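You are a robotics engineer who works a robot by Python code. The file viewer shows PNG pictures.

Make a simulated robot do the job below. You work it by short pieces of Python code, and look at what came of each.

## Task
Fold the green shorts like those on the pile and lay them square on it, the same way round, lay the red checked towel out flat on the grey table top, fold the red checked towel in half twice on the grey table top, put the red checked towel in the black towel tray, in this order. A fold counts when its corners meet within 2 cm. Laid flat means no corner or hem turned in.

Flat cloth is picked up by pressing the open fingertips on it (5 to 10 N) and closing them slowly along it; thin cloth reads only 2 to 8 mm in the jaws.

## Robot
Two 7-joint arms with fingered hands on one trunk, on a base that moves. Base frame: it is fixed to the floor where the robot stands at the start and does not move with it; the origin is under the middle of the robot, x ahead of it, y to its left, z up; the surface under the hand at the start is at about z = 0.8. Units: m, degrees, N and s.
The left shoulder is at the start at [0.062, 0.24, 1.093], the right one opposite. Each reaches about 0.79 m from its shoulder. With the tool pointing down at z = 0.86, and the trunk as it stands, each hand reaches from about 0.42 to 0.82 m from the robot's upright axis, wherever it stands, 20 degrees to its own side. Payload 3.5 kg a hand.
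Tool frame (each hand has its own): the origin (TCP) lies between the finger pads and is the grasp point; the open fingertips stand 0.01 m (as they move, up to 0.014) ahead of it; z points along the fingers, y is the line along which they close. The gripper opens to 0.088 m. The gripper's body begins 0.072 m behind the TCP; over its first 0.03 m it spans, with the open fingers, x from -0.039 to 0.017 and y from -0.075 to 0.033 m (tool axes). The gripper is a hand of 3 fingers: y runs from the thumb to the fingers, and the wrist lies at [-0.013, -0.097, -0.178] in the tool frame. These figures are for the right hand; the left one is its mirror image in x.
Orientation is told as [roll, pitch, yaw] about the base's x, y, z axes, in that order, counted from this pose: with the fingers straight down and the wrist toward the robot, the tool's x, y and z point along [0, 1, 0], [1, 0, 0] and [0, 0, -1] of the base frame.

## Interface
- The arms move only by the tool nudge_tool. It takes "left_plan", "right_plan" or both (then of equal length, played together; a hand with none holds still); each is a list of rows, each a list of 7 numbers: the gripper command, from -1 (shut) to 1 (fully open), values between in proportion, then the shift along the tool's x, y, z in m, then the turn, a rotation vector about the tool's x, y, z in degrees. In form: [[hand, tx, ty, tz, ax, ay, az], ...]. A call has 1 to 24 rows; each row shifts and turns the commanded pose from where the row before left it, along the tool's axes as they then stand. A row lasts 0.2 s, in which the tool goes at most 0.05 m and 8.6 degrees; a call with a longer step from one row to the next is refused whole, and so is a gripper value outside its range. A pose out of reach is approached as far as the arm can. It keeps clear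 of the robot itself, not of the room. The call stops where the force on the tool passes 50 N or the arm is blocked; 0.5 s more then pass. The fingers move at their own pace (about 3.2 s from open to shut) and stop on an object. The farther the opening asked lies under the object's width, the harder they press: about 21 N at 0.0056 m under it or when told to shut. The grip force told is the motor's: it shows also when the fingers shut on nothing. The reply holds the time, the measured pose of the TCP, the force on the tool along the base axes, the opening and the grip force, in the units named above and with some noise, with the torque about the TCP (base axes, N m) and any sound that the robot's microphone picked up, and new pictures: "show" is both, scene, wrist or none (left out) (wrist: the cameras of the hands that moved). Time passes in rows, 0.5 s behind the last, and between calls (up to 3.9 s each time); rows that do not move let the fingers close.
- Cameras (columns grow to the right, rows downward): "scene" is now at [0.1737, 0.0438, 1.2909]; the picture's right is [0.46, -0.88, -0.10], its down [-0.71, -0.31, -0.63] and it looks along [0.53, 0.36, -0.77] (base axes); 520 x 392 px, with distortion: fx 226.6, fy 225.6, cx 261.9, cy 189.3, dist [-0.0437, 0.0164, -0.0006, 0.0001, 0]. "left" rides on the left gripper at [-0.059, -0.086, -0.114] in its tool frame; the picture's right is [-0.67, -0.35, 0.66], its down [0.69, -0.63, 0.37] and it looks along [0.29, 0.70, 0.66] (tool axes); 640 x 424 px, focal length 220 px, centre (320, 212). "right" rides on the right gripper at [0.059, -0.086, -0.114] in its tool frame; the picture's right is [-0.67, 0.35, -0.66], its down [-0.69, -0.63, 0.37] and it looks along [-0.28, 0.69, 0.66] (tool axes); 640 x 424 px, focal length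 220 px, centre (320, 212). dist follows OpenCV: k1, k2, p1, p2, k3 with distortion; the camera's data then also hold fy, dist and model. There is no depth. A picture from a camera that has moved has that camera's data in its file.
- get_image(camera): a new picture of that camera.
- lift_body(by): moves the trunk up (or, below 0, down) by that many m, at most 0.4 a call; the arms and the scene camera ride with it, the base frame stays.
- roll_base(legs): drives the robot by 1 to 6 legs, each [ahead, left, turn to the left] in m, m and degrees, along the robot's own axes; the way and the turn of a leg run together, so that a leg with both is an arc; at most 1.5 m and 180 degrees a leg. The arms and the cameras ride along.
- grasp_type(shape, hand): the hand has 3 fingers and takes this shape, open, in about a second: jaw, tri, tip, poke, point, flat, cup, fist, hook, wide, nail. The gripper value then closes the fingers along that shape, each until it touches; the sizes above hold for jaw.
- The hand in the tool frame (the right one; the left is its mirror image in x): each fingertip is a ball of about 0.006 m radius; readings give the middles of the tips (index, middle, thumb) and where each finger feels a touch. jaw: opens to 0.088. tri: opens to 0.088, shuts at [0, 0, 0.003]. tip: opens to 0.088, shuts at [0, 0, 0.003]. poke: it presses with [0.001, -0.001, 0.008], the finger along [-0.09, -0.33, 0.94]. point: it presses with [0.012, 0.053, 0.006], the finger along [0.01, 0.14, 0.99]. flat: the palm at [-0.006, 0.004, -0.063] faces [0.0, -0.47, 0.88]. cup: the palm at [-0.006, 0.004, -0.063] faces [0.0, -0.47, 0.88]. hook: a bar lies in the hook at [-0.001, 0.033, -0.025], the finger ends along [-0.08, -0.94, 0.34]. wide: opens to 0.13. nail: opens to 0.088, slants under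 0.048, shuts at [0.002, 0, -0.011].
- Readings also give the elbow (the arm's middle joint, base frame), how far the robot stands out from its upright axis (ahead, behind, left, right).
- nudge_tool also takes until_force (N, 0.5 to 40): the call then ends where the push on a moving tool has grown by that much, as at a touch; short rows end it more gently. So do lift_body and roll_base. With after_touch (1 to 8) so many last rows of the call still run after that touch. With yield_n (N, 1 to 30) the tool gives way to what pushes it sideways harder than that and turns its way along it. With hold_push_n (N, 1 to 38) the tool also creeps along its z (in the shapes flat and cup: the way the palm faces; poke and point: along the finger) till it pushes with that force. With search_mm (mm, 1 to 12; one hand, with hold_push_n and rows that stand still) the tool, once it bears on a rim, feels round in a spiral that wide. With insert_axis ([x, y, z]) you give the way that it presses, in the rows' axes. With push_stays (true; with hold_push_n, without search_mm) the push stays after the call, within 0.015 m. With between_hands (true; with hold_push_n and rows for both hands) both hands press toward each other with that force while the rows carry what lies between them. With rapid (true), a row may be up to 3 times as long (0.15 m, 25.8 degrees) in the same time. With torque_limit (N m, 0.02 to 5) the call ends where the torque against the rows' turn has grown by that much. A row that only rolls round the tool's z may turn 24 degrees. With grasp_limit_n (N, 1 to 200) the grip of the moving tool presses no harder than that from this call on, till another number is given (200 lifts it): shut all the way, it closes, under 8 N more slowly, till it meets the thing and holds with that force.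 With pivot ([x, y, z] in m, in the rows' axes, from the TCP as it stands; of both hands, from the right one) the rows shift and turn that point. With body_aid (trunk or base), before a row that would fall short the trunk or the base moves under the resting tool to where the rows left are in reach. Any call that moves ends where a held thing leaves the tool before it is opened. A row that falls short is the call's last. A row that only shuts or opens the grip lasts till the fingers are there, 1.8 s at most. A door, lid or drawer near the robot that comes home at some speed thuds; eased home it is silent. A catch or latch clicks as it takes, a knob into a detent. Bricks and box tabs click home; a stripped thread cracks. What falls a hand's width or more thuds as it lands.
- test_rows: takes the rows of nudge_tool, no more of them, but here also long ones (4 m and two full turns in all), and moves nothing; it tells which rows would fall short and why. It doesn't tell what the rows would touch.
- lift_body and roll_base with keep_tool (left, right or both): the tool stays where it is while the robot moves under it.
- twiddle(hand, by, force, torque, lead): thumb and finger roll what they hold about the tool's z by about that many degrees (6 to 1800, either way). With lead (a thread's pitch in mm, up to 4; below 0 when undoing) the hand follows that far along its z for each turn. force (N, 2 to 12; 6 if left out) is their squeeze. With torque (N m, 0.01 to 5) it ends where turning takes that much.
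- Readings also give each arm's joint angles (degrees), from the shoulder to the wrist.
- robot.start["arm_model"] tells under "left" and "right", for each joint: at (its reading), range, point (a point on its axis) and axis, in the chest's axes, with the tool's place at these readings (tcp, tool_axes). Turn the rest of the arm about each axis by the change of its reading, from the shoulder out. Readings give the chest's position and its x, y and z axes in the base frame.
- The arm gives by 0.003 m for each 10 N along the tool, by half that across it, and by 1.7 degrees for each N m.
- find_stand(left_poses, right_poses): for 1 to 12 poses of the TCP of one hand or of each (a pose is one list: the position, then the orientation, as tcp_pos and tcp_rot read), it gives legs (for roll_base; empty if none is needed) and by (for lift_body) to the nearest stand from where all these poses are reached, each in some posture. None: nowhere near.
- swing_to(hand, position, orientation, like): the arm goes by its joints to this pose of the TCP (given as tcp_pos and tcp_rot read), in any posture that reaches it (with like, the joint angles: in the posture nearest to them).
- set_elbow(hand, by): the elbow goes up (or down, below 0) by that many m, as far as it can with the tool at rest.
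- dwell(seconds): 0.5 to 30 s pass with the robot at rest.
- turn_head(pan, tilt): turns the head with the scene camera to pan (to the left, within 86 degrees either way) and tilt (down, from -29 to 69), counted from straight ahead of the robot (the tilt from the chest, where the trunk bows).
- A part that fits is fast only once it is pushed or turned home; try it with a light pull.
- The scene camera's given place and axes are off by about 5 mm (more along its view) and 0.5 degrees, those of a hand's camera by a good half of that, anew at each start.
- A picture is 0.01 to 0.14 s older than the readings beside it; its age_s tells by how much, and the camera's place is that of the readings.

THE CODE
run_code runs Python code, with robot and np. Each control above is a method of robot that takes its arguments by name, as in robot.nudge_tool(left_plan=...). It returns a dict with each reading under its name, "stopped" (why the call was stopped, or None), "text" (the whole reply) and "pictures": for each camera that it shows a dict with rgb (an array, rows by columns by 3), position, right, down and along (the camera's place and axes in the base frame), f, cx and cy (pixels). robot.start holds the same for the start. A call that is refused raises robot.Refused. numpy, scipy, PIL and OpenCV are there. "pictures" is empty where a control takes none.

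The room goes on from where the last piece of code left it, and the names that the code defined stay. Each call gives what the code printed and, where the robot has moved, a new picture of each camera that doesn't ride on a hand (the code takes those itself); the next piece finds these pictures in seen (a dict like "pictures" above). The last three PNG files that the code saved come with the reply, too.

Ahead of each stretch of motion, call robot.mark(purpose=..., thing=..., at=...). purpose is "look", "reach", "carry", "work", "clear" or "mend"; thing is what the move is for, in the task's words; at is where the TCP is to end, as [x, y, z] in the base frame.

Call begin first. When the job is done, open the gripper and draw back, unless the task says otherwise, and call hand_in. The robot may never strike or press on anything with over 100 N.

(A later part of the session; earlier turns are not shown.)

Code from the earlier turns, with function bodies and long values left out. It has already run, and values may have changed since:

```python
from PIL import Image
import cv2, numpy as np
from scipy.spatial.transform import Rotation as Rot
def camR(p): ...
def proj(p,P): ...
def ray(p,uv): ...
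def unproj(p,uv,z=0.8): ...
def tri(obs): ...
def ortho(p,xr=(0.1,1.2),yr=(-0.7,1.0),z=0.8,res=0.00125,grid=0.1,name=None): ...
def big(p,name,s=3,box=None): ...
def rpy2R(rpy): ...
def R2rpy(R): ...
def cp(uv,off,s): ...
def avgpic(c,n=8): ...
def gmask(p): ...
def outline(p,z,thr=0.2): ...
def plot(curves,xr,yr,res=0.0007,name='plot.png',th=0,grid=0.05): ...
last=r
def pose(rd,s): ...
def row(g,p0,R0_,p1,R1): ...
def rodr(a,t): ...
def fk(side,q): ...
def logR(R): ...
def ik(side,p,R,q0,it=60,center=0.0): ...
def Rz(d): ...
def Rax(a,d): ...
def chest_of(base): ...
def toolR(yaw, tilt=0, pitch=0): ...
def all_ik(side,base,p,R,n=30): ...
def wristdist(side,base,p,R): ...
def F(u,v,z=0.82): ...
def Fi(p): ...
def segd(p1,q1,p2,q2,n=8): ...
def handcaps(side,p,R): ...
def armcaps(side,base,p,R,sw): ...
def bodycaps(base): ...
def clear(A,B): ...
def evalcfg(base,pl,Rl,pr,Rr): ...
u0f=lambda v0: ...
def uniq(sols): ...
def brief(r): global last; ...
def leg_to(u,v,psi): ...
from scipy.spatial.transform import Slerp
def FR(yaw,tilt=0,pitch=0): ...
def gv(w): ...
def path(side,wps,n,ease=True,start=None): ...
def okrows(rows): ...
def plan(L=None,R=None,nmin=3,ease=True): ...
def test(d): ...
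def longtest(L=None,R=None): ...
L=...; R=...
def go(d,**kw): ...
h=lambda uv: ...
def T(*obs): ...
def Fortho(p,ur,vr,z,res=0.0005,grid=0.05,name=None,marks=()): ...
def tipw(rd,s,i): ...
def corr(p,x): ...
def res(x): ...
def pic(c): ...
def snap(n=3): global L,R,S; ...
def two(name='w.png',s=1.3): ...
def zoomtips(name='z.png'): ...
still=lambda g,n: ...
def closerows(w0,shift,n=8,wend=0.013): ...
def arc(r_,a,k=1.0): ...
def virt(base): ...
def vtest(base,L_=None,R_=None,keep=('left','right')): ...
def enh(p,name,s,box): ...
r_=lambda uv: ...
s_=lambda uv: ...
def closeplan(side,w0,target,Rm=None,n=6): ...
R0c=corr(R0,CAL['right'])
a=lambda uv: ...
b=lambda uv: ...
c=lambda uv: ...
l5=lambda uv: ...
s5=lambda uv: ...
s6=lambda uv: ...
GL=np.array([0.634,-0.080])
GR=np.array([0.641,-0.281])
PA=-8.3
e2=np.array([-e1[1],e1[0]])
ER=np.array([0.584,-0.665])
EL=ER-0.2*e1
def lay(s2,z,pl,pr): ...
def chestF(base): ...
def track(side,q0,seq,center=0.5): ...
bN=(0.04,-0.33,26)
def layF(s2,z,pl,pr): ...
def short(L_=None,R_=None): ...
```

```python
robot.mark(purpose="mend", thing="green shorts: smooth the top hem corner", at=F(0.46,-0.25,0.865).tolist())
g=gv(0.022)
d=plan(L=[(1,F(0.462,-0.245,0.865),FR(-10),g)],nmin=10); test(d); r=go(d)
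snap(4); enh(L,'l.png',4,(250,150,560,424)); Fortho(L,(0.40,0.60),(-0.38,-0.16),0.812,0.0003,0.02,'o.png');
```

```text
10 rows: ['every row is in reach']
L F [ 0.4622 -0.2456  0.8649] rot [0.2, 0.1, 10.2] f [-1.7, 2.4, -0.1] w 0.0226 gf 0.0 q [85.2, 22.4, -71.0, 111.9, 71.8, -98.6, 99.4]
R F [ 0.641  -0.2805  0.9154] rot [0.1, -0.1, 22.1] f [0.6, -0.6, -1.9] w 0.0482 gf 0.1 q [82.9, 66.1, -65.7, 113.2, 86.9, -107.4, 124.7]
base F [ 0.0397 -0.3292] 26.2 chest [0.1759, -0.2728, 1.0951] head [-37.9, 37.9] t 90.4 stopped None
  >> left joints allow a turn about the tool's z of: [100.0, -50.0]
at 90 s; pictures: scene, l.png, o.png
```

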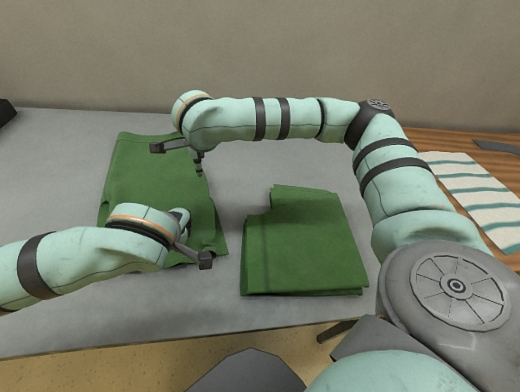

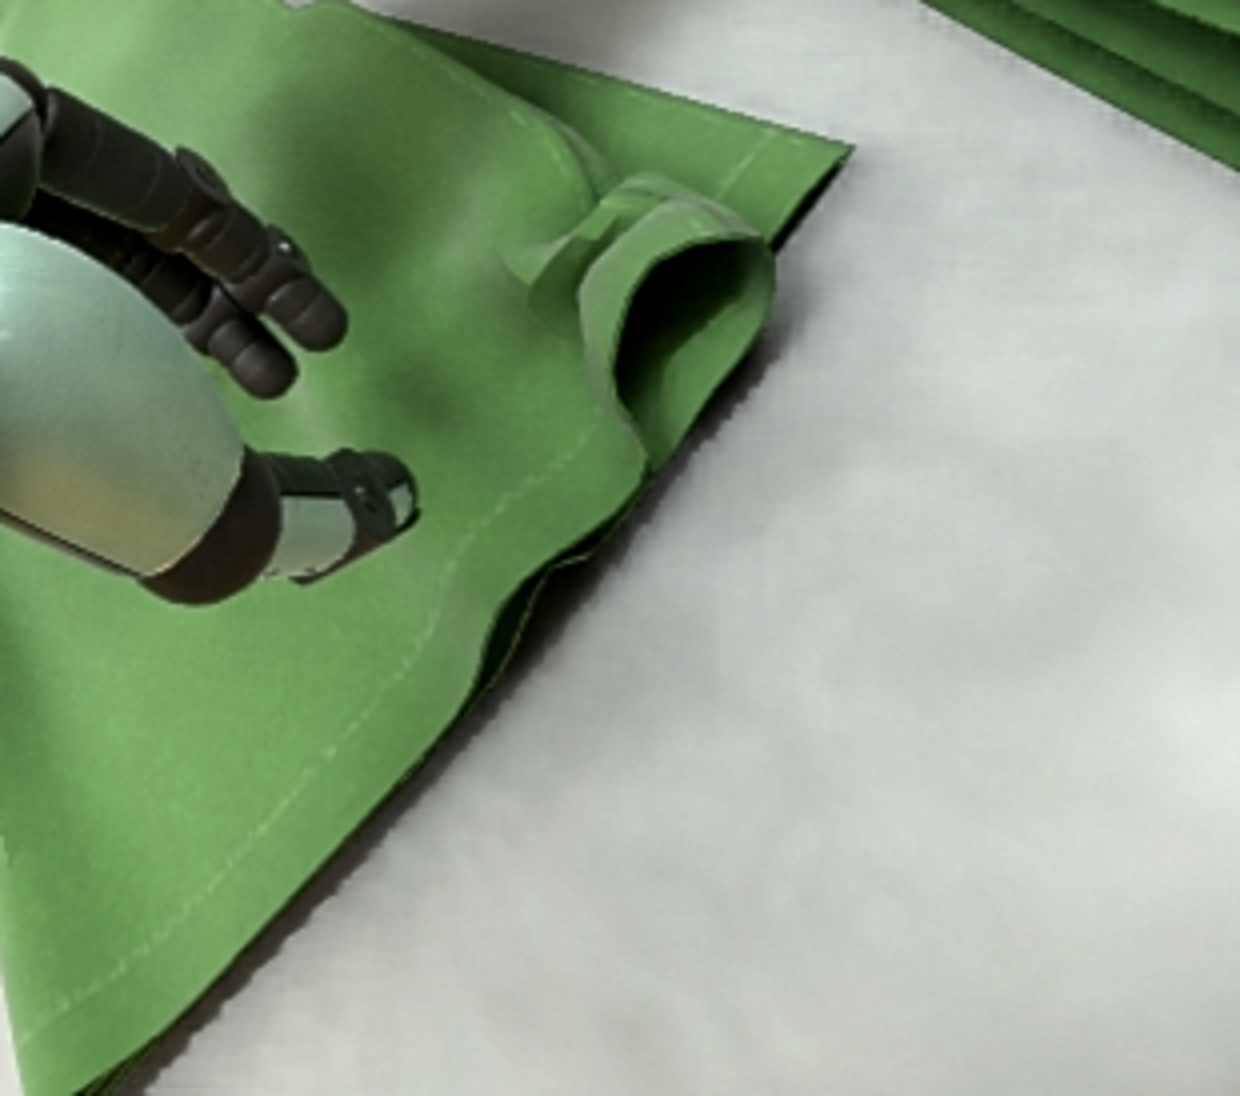

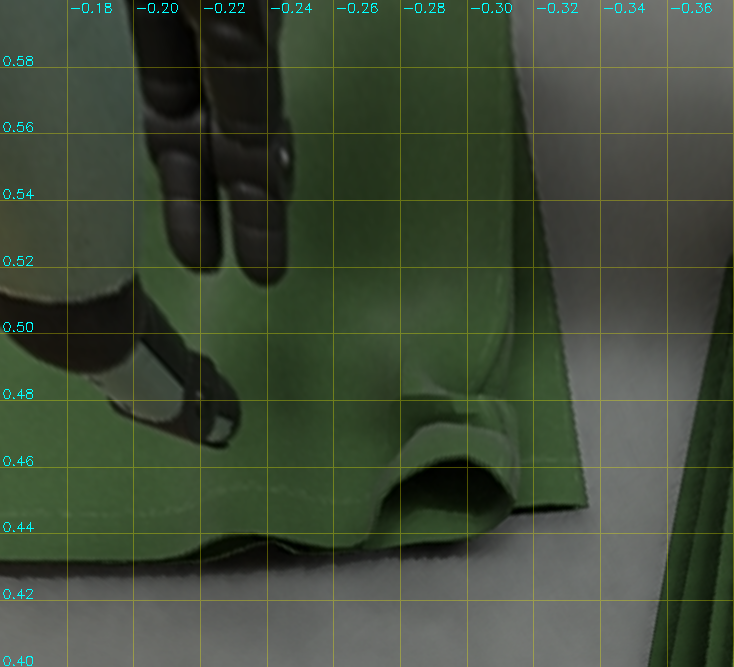

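```python
d=plan(L=[(0.35,F(0.463,-0.256,0.8215),FR(-10),g),(0.7,F(0.460,-0.285,0.8195),FR(-10),g),(1,F(0.457,-0.310,0.8185),FR(-10),g)],nmin=12,ease=False); test(d); r=go(d)
snap(4); enh(L,'l.png',4,(250,150,560,424)); big(S,'s.png',5,box=(80,170,280,310))
```

```text
12 rows: ['every row is in reach']
L F [ 0.4569 -0.3099  0.8191] rot [-0.2, 0.2, 9.7] f [-1.4, 4.8, -1.7] w 0.0226 gf 0.1 q [82.1, 10.2, -75.6, 103.5, 63.9, -98.3, 102.4]
R F [ 0.641  -0.2808  0.9153] rot [0.1, -0.1, 22.1] f [0.6, -0.6, -1.9] w 0.0482 gf 0.0 q [82.9, 66.0, -65.7, 113.2, 86.9, -107.4, 124.7]
base F [ 0.0397 -0.3292] 26.2 chest [0.1761, -0.2732, 1.0951] head [-37.9, 37.9] t 93.7 stopped None
  >> left joints allow a turn about the tool's z of: [100.0, -50.0]
at 94 s; pictures: scene, l.png, s.png
```

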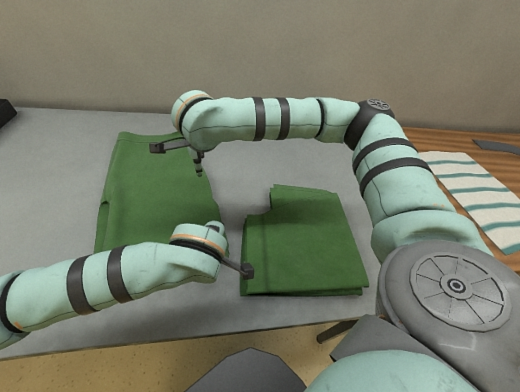

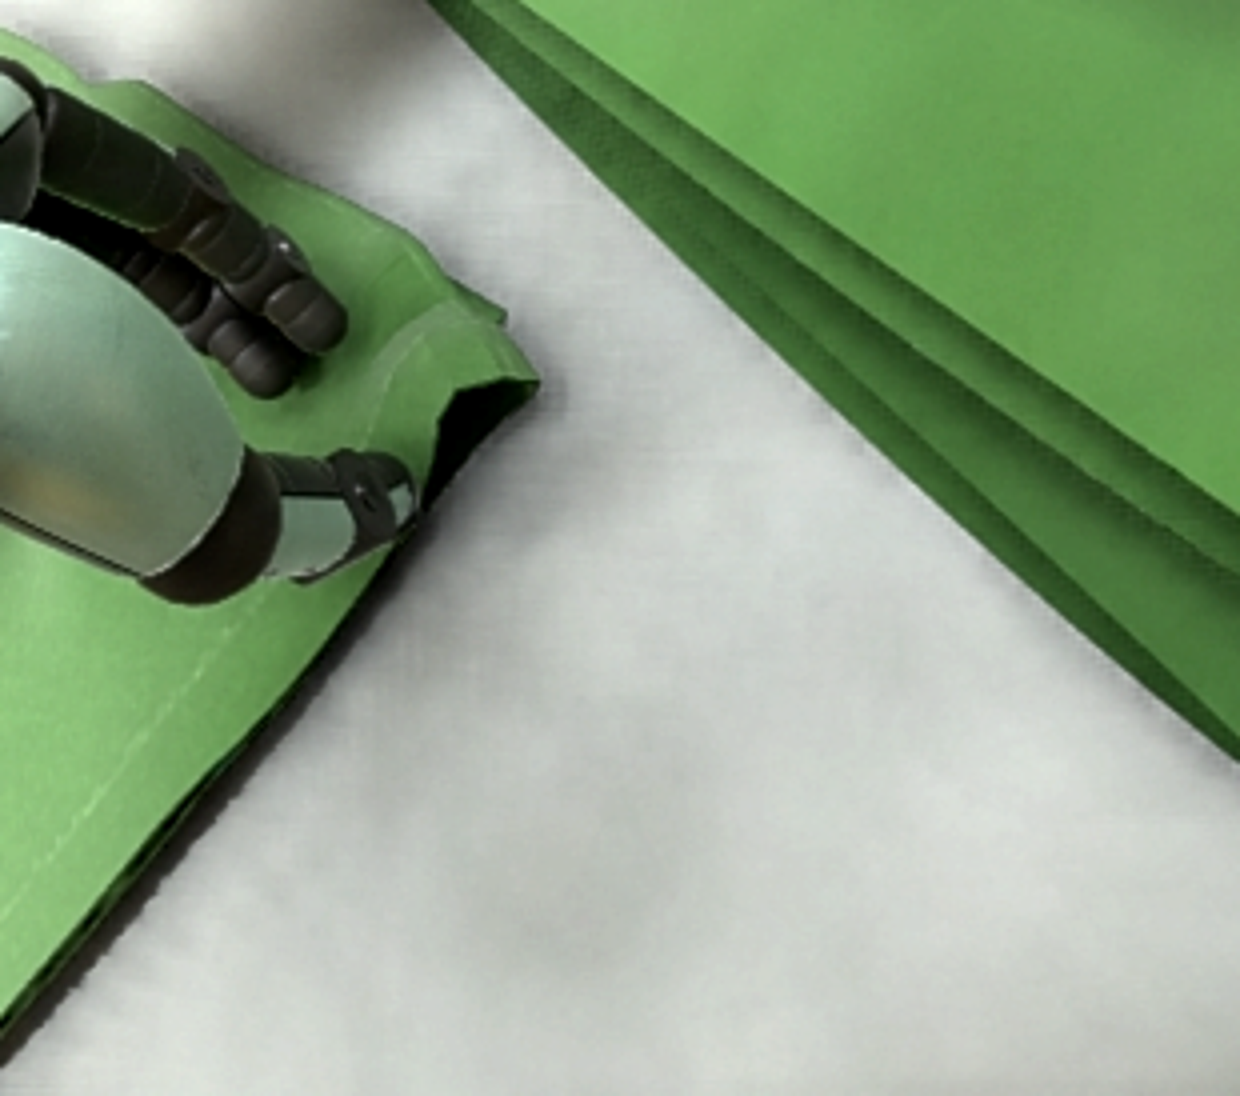

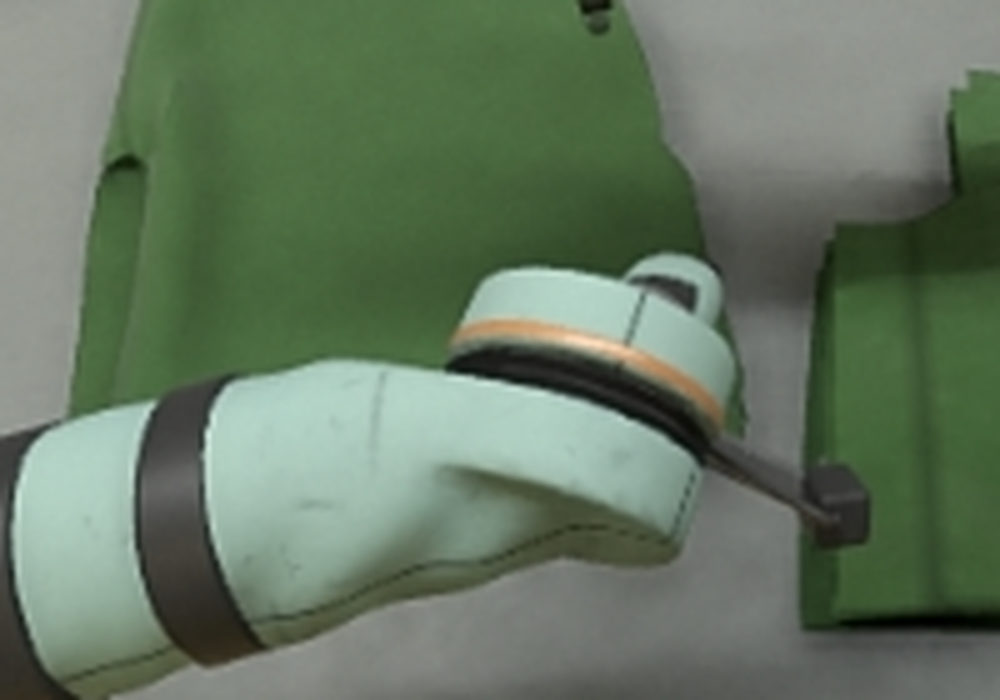

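```python
robot.mark(purpose="reach", thing="green shorts, both ends of the cross-fold line", at=F(0.634,-0.08,0.875).tolist())
W1=0.066; g=gv(W1)
d=plan(L=[(0.25,F(0.465,-0.295,0.865),FR(-8),gv(0.03)),(1,F(0.634,-0.078,0.88),FR(2),g)],R=[(1,F(0.641,-0.284,0.88),FR(2),g)],nmin=14); test(d); r=go(d)
snap(4); two(); Fortho(S,(0.36,0.98),(-0.42,0.1),0.812,0.0006,0.05,'o2.png');
A=Fortho(R,(0.50,0.94),(-0.36,0.02),0.815,0.0005,0.02);B=Fortho(L,(0.50,0.94),(-0.36,0.02),0.815,0.0005,0.02); Image.fromarray(np.clip(np.hstack([A,B])*1.6,0,255).astype(np.uint8)).save('o.png')
```

```text
14 rows: ['every row is in reach']
L F [ 0.6341 -0.0767  0.8798] rot [0.0, 0.0, 21.8] f [-1.7, 0.4, 0.1] w 0.0648 gf 0.1 q [86.0, 24.1, -58.7, 69.9, 72.8, -78.3, 60.7]
R F [ 0.6411 -0.2844  0.8797] rot [-0.2, 0.0, 21.7] f [-0.6, -0.9, -0.9] w 0.0658 gf 0.1 q [78.8, 65.0, -66.9, 112.9, 81.2, -104.6, 124.9]
base F [ 0.0397 -0.3292] 26.2 chest [0.1763, -0.2723, 1.095] head [-37.9, 37.9] t 97.0 stopped None
  >> left joints allow a turn about the tool's z of: [60.0, -70.0]
  >> right joints allow a turn about the tool's z of: [40.0, -160.0]
at 97 s; pictures: scene, w.png, o2.png, o.png
```

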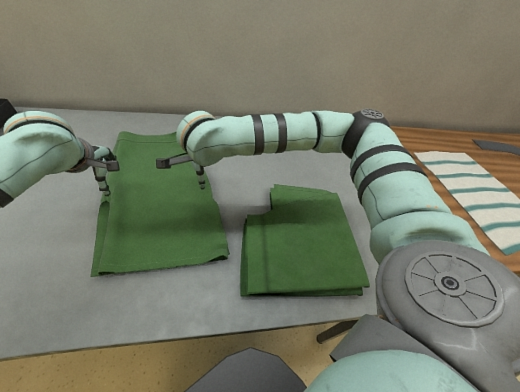

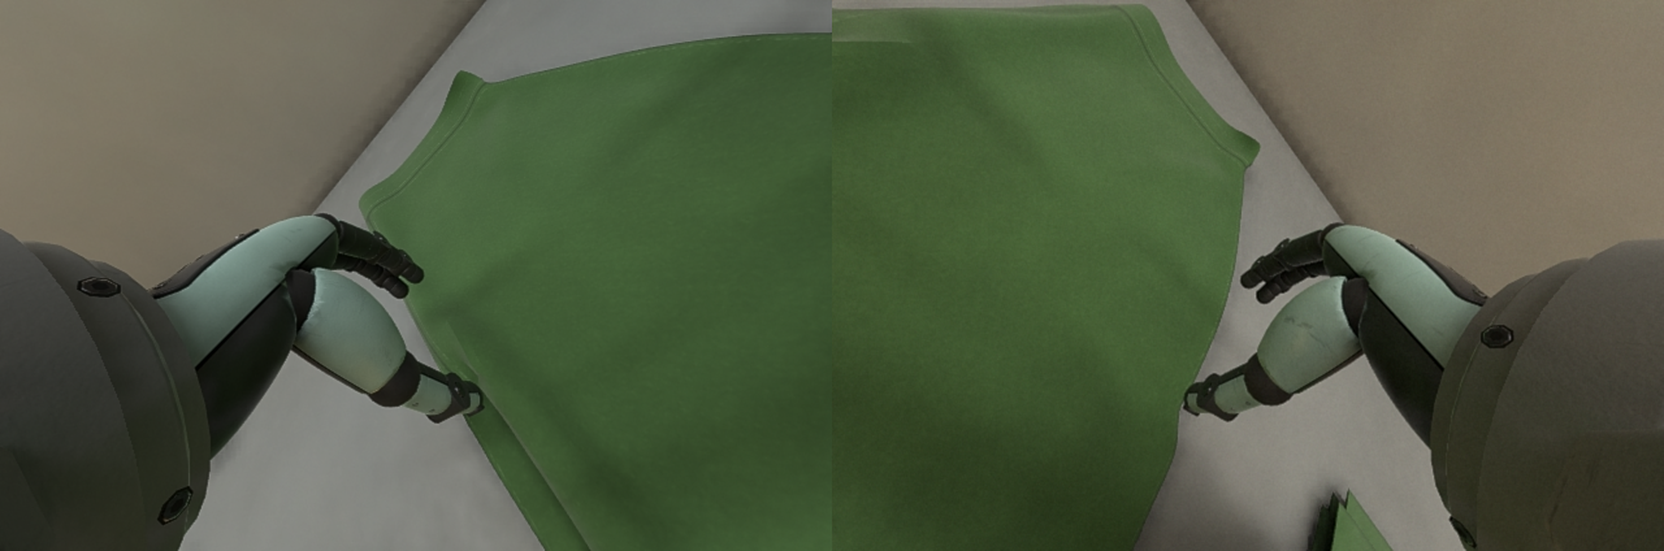

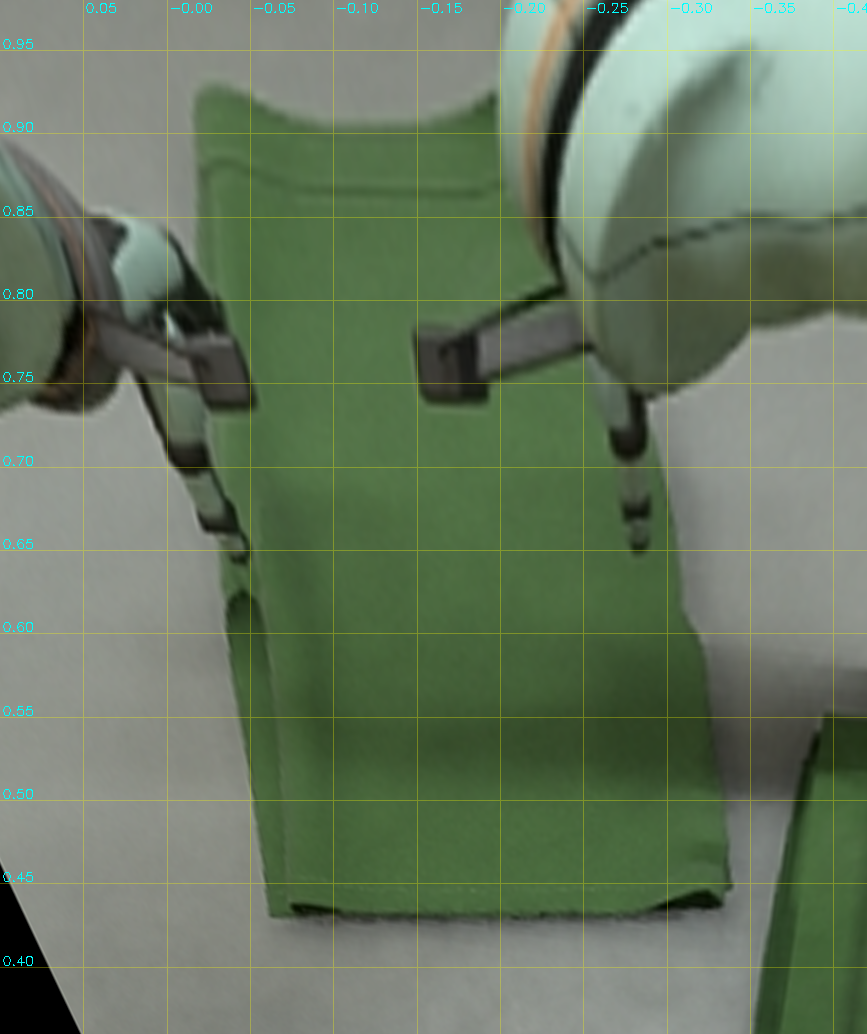

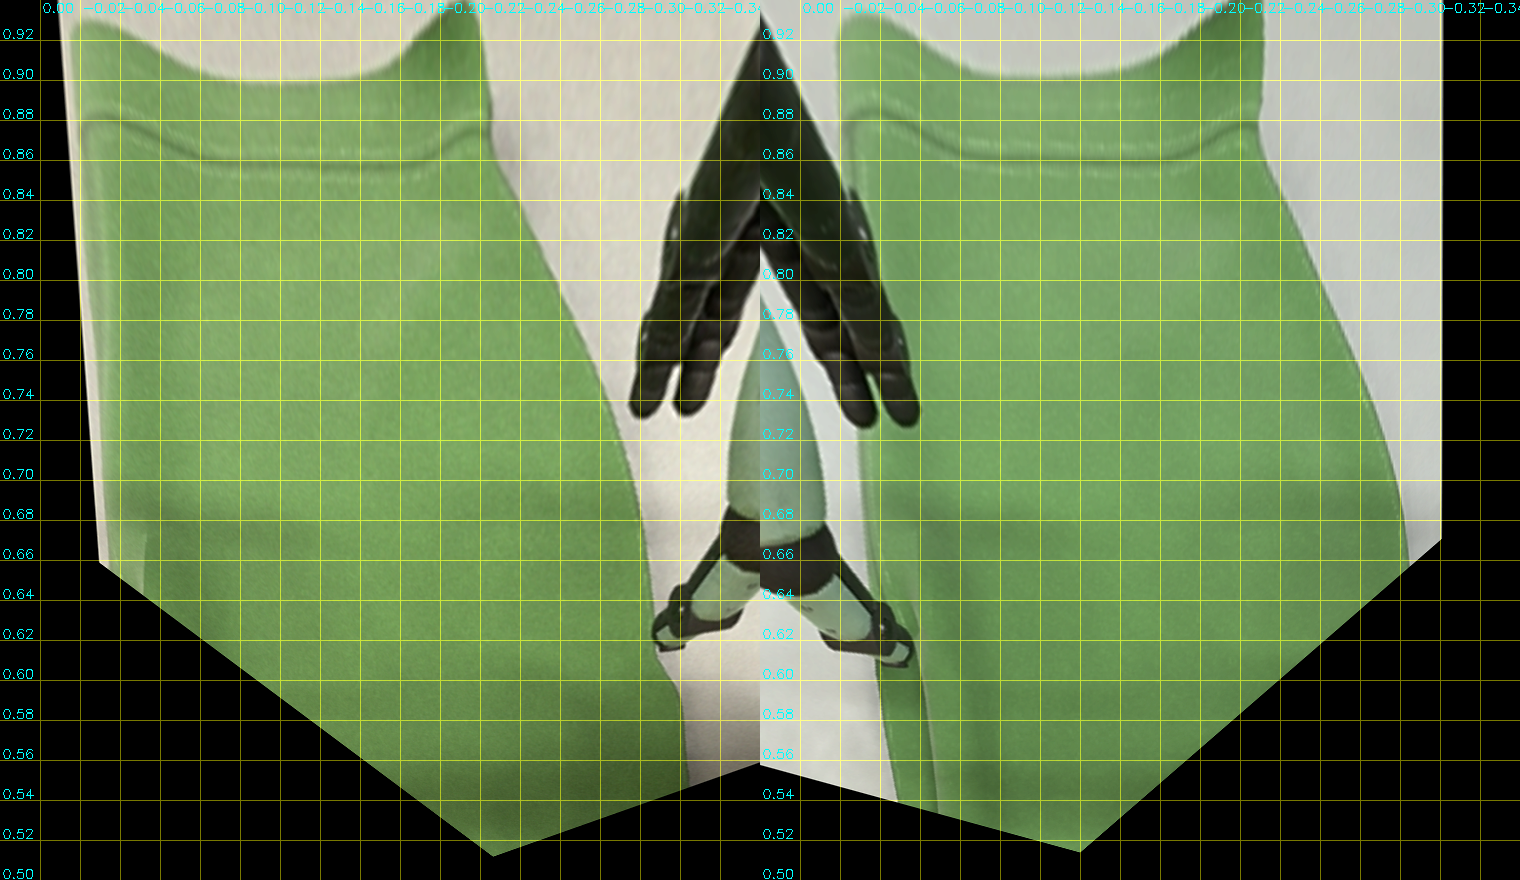

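```python
Sb,Lb,Rb=S,L,R
robot.mark(purpose="work", thing="green shorts: stroke the top half square", at=F(0.634,-0.074,0.816).tolist())
d=plan(L=[(0.8,F(0.633,-0.090,0.826),FR(0),g),(1,F(0.633,-0.090,0.816),FR(0),g)],R=[(0.8,F(0.630,-0.284,0.826),FR(0),g),(1,F(0.630,-0.284,0.816),FR(0),g)],nmin=8)
d={k:v+still(g,3) for k,v in d.items()}
r=go(d); snap(2); zoomtips()
```

```text
L F [ 0.6333 -0.0903  0.8161] rot [0.1, -0.3, 20.0] f [-2.1, 1.5, 0.7] w 0.0648 gf 0.0 q [80.9, 20.3, -61.2, 66.5, 65.4, -70.3, 57.6]
R F [ 0.6294 -0.2834  0.8164] rot [-0.1, 0.3, 19.9] f [0.2, -1.8, 0.4] w 0.0658 gf 0.0 q [72.7, 60.8, -70.1, 111.5, 72.2, -102.3, 129.5]
base F [ 0.0397 -0.3292] 26.2 chest [0.1761, -0.2725, 1.0951] head [-37.9, 37.9] t 99.2 stopped None
  >> left_mean force: [-1.57, 1.27, 1.11]
  >> right_mean force: [0.24, -1.64, 0.34]
  >> left joints allow a turn about the tool's z of: [60.0, -70.0]
  >> right joints allow a turn about the tool's z of: [30.0, -320.0]
at 99 s; pictures: scene, z.png
```

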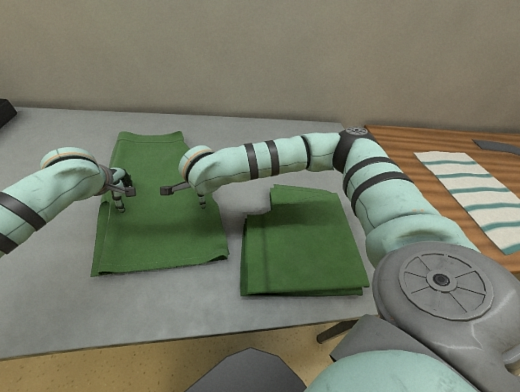

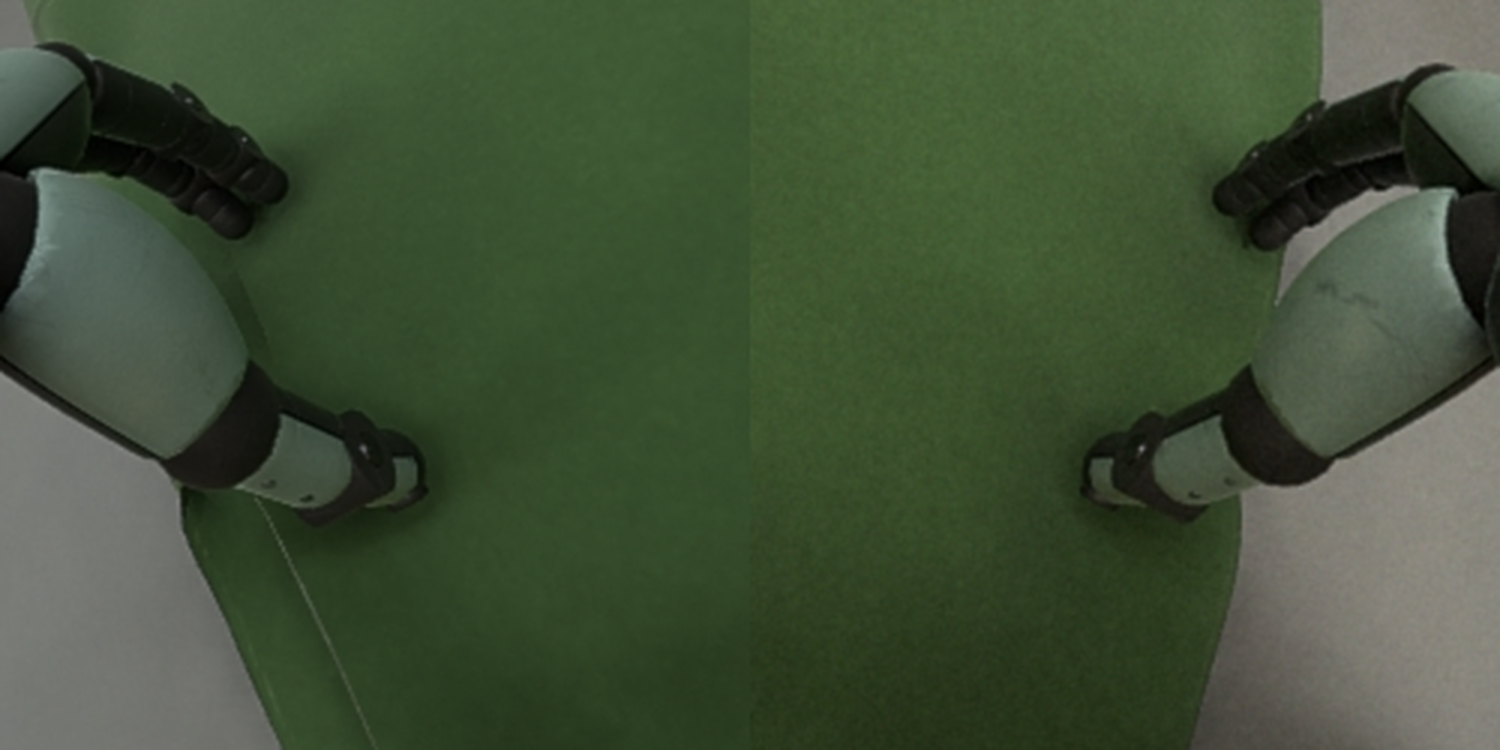

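```python
Sb=S
d=plan(L=[(1,F(0.634,-0.073,0.816),FR(2),g)],R=[(1,F(0.641,-0.267,0.816),FR(2),g)],nmin=7)
r=go(d); snap(4); zoomtips()
A=Fortho(Sb,(0.40,0.96),(-0.38,0.02),0.812,0.0006,0.02);B=Fortho(S,(0.40,0.96),(-0.38,0.02),0.812,0.0006,0.02); Image.fromarray(np.clip(np.hstack([A,B])*1.4,0,255).astype(np.uint8)).save('o.png')
```

```text
L F [ 0.6338 -0.073   0.8158] rot [-0.3, 0.1, 22.0] f [-0.7, 2.0, -0.7] w 0.065 gf 0.1 q [80.5, 21.6, -60.5, 65.8, 66.0, -70.3, 57.5]
R F [ 0.6407 -0.2672  0.8163] rot [0.1, -0.2, 21.6] f [-0.4, -2.4, -1.9] w 0.066 gf 0.1 q [73.4, 58.3, -69.7, 107.6, 70.8, -100.1, 125.7]
base F [ 0.0397 -0.3292] 26.2 chest [0.1762, -0.2725, 1.0951] head [-37.9, 37.9] t 100.9 stopped None
  >> left joints allow a turn about the tool's z of: [60.0, -70.0]
  >> right joints allow a turn about the tool's z of: [40.0, -310.0]
at 101 s; pictures: scene, z.png, o.png
```

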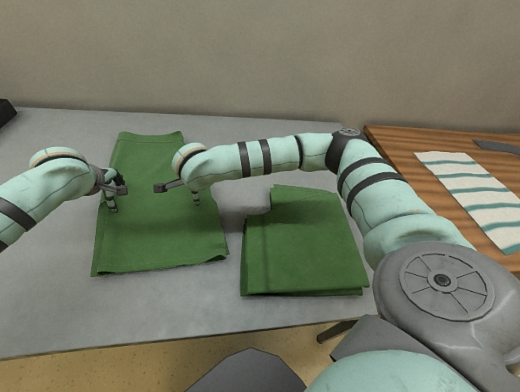

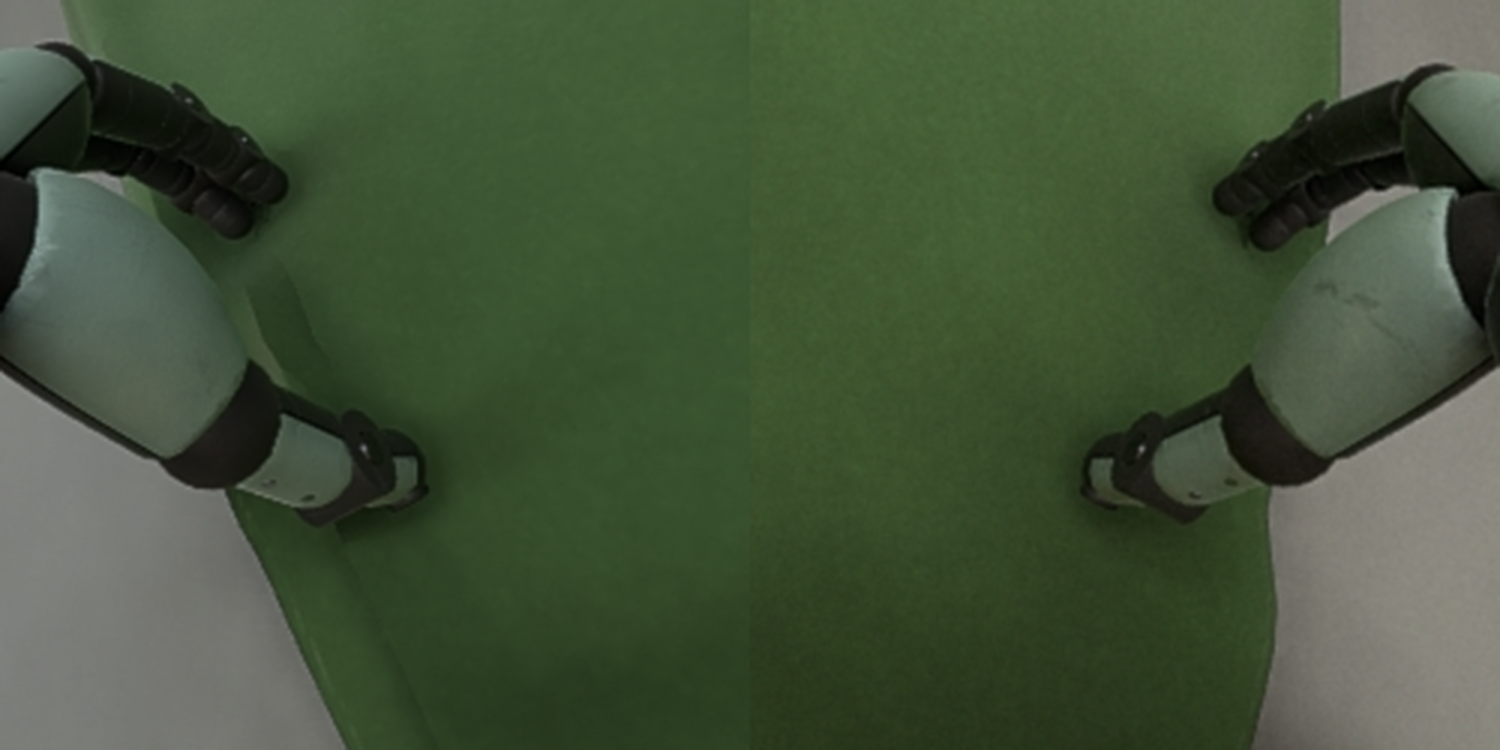

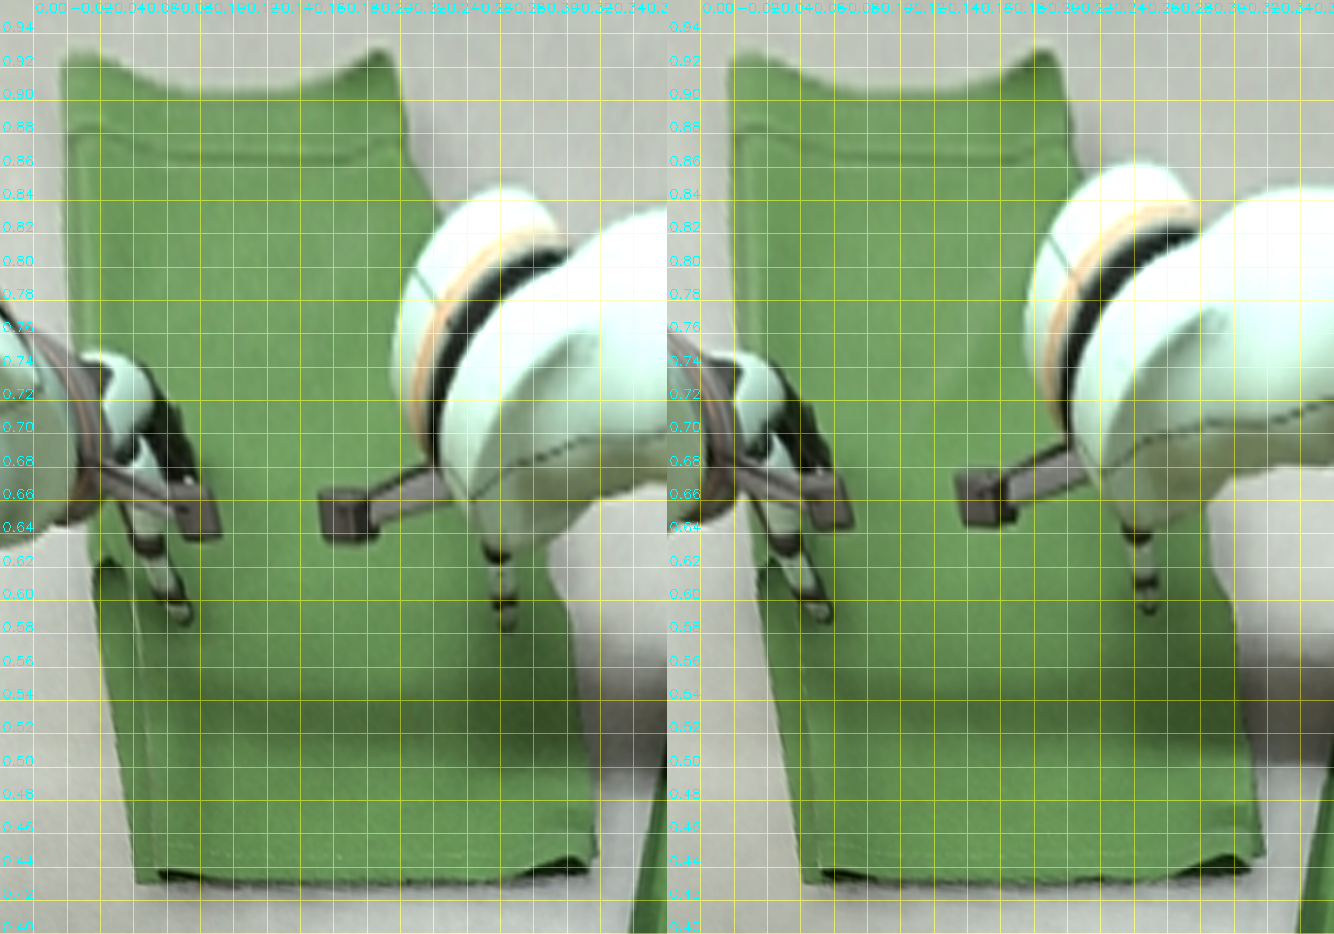

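```python
Sb=S
dn=[[g,0,0,0.0011,0,0,0]]*2
d=plan(L=[(1,F(0.634,-0.060,0.8158),FR(3),g)],R=[(1,F(0.649,-0.254,0.8163),FR(3),g)],nmin=6)
d={k:dn+v+still(g,2) for k,v in d.items()}
r=go(d); snap(4); zoomtips()
A=Fortho(Sb,(0.40,0.96),(-0.38,0.02),0.812,0.0006,0.02);B=Fortho(S,(0.40,0.96),(-0.38,0.02),0.812,0.0006,0.02); Image.fromarray(np.clip(np.hstack([A,B])*1.4,0,255).astype(np.uint8)).save('o.png')
```

```text
L F [ 0.6339 -0.0604  0.8144] rot [0.2, 0.0, 23.0] f [-0.9, 0.5, 1.8] w 0.0504 gf 2.6 q [80.2, 22.4, -60.3, 65.4, 65.6, -70.1, 57.1]
R F [ 0.6491 -0.2539  0.8141] rot [0.1, -0.1, 23.0] f [0.4, -2.8, -0.2] w 0.0664 gf 0.0 q [73.9, 56.0, -69.4, 103.8, 69.8, -98.0, 122.1]
base F [ 0.0397 -0.3292] 26.2 chest [0.1756, -0.2729, 1.0951] head [-37.9, 37.9] t 103.4 stopped None
  >> left_mean force: [-0.99, 0.31, 2.02]
  >> right_mean force: [0.32, -2.86, -0.43]
  >> left joints allow a turn about the tool's z of: [50.0, -70.0]
  >> right joints allow a turn about the tool's z of: [40.0, -180.0]
at 103 s; pictures: scene, z.png, o.png
```

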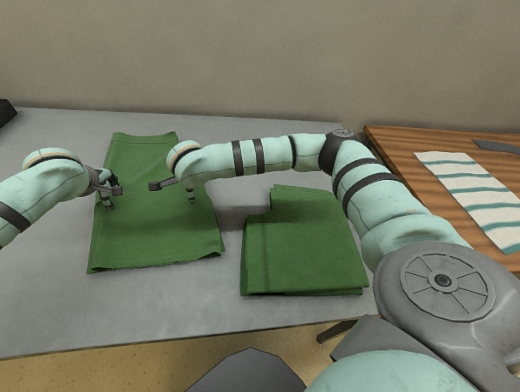

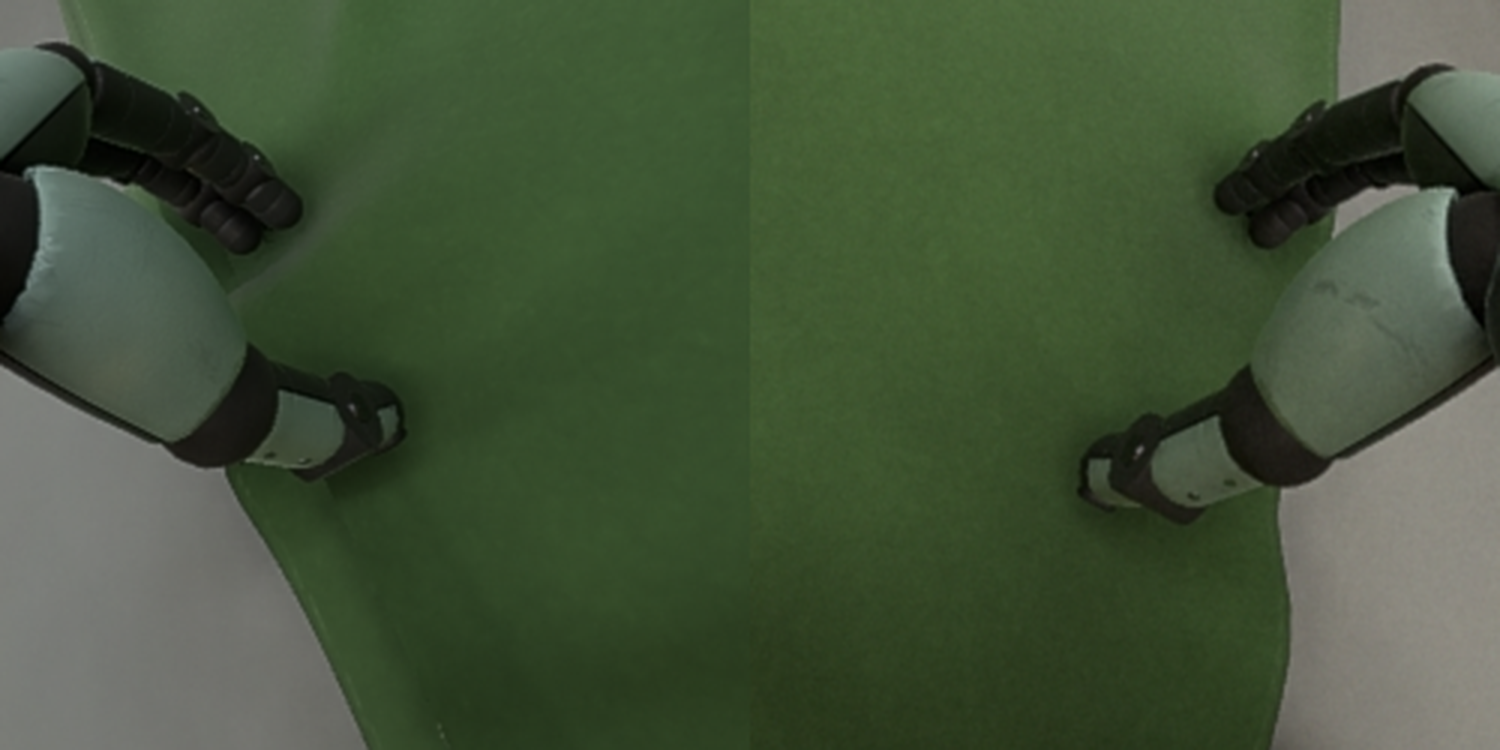

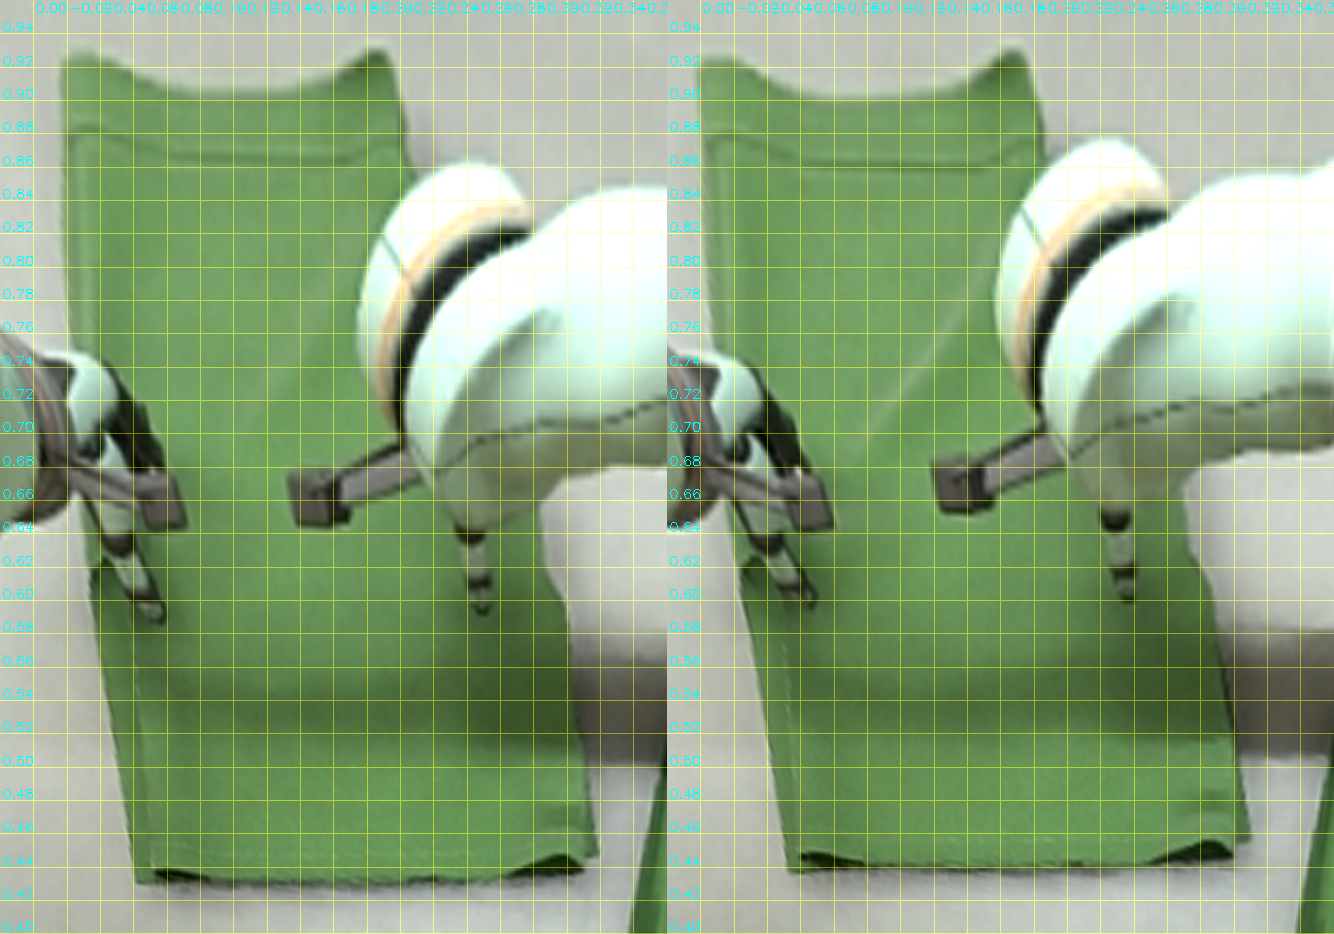

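```python
robot.mark(purpose="mend", thing="green shorts: take the top half at its inner leg edge and waist corner", at=F(0.585,-0.05,0.86).tolist())
RW=FR(-20,50,5)
d=plan(L=[(0.2,F(0.632,-0.058,0.845),FR(-5),gv(0.066)),(1,F(0.585,-0.05,0.865),FR(-87,0,4),gv(0.04))],
       R=[(0.25,F(0.66,-0.256,0.86),FR(0,5),gv(0.066)),(1,F(0.865,-0.235,0.875),RW,gv(0.042))],nmin=14); test(d)
short(None,[(F(0.865,-0.235,0.875),RW),(F(0.878,-0.2,0.835),RW),(F(0.895,-0.178,0.84),RW)])
```

```text
16 rows: ['every row is in reach']
at 103 s; pictures: scene
```

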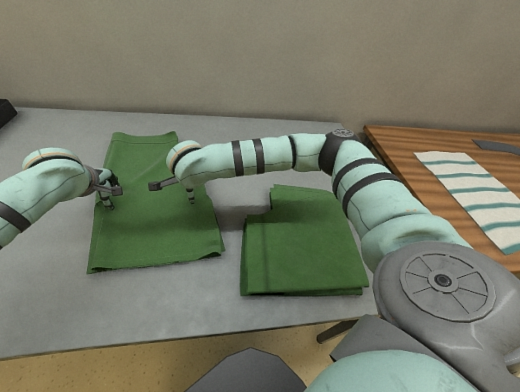

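```python
print(short(None,[(F(0.865,-0.235,0.875),RW),(F(0.878,-0.2,0.835),RW),(F(0.895,-0.178,0.84),RW)]))
r=go(d); snap(5); two()
enh(R,'r.png',5,(100,160,360,400))
A=Fortho(S,(0.40,0.96),(-0.38,0.04),0.812,0.0006,0.02);B=Fortho(L,(0.40,0.96),(-0.38,0.04),0.812,0.0006,0.02); Image.fromarray(np.clip(np.hstack([A,B])*1.4,0,255).astype(np.uint8)).save('o.png')
```

```text
['every row is in reach']
L F [ 0.5872 -0.049   0.8639] rot [-0.3, -4.1, -67.1] f [0.4, 2.1, -0.3] w 0.0392 gf 0.1 q [94.6, 9.9, -37.9, 10.8, 130.2, -112.1, -60.1]
R F [ 0.8658 -0.2338  0.8738] rot [50.0, -4.8, 0.3] f [0.4, -0.2, -1.2] w 0.0416 gf 0.0 q [68.6, 50.1, -54.3, 64.0, 36.8, -39.4, 124.8]
base F [ 0.0397 -0.3292] 26.2 chest [0.1766, -0.2719, 1.0947] head [-37.9, 37.9] t 107.3 stopped None
  >> left joints allow a turn about the tool's z of: [0.0, 0.0]
  >> right joints allow a turn about the tool's z of: [60.0, -70.0]
at 107 s; pictures: scene, w.png, r.png, o.png
```

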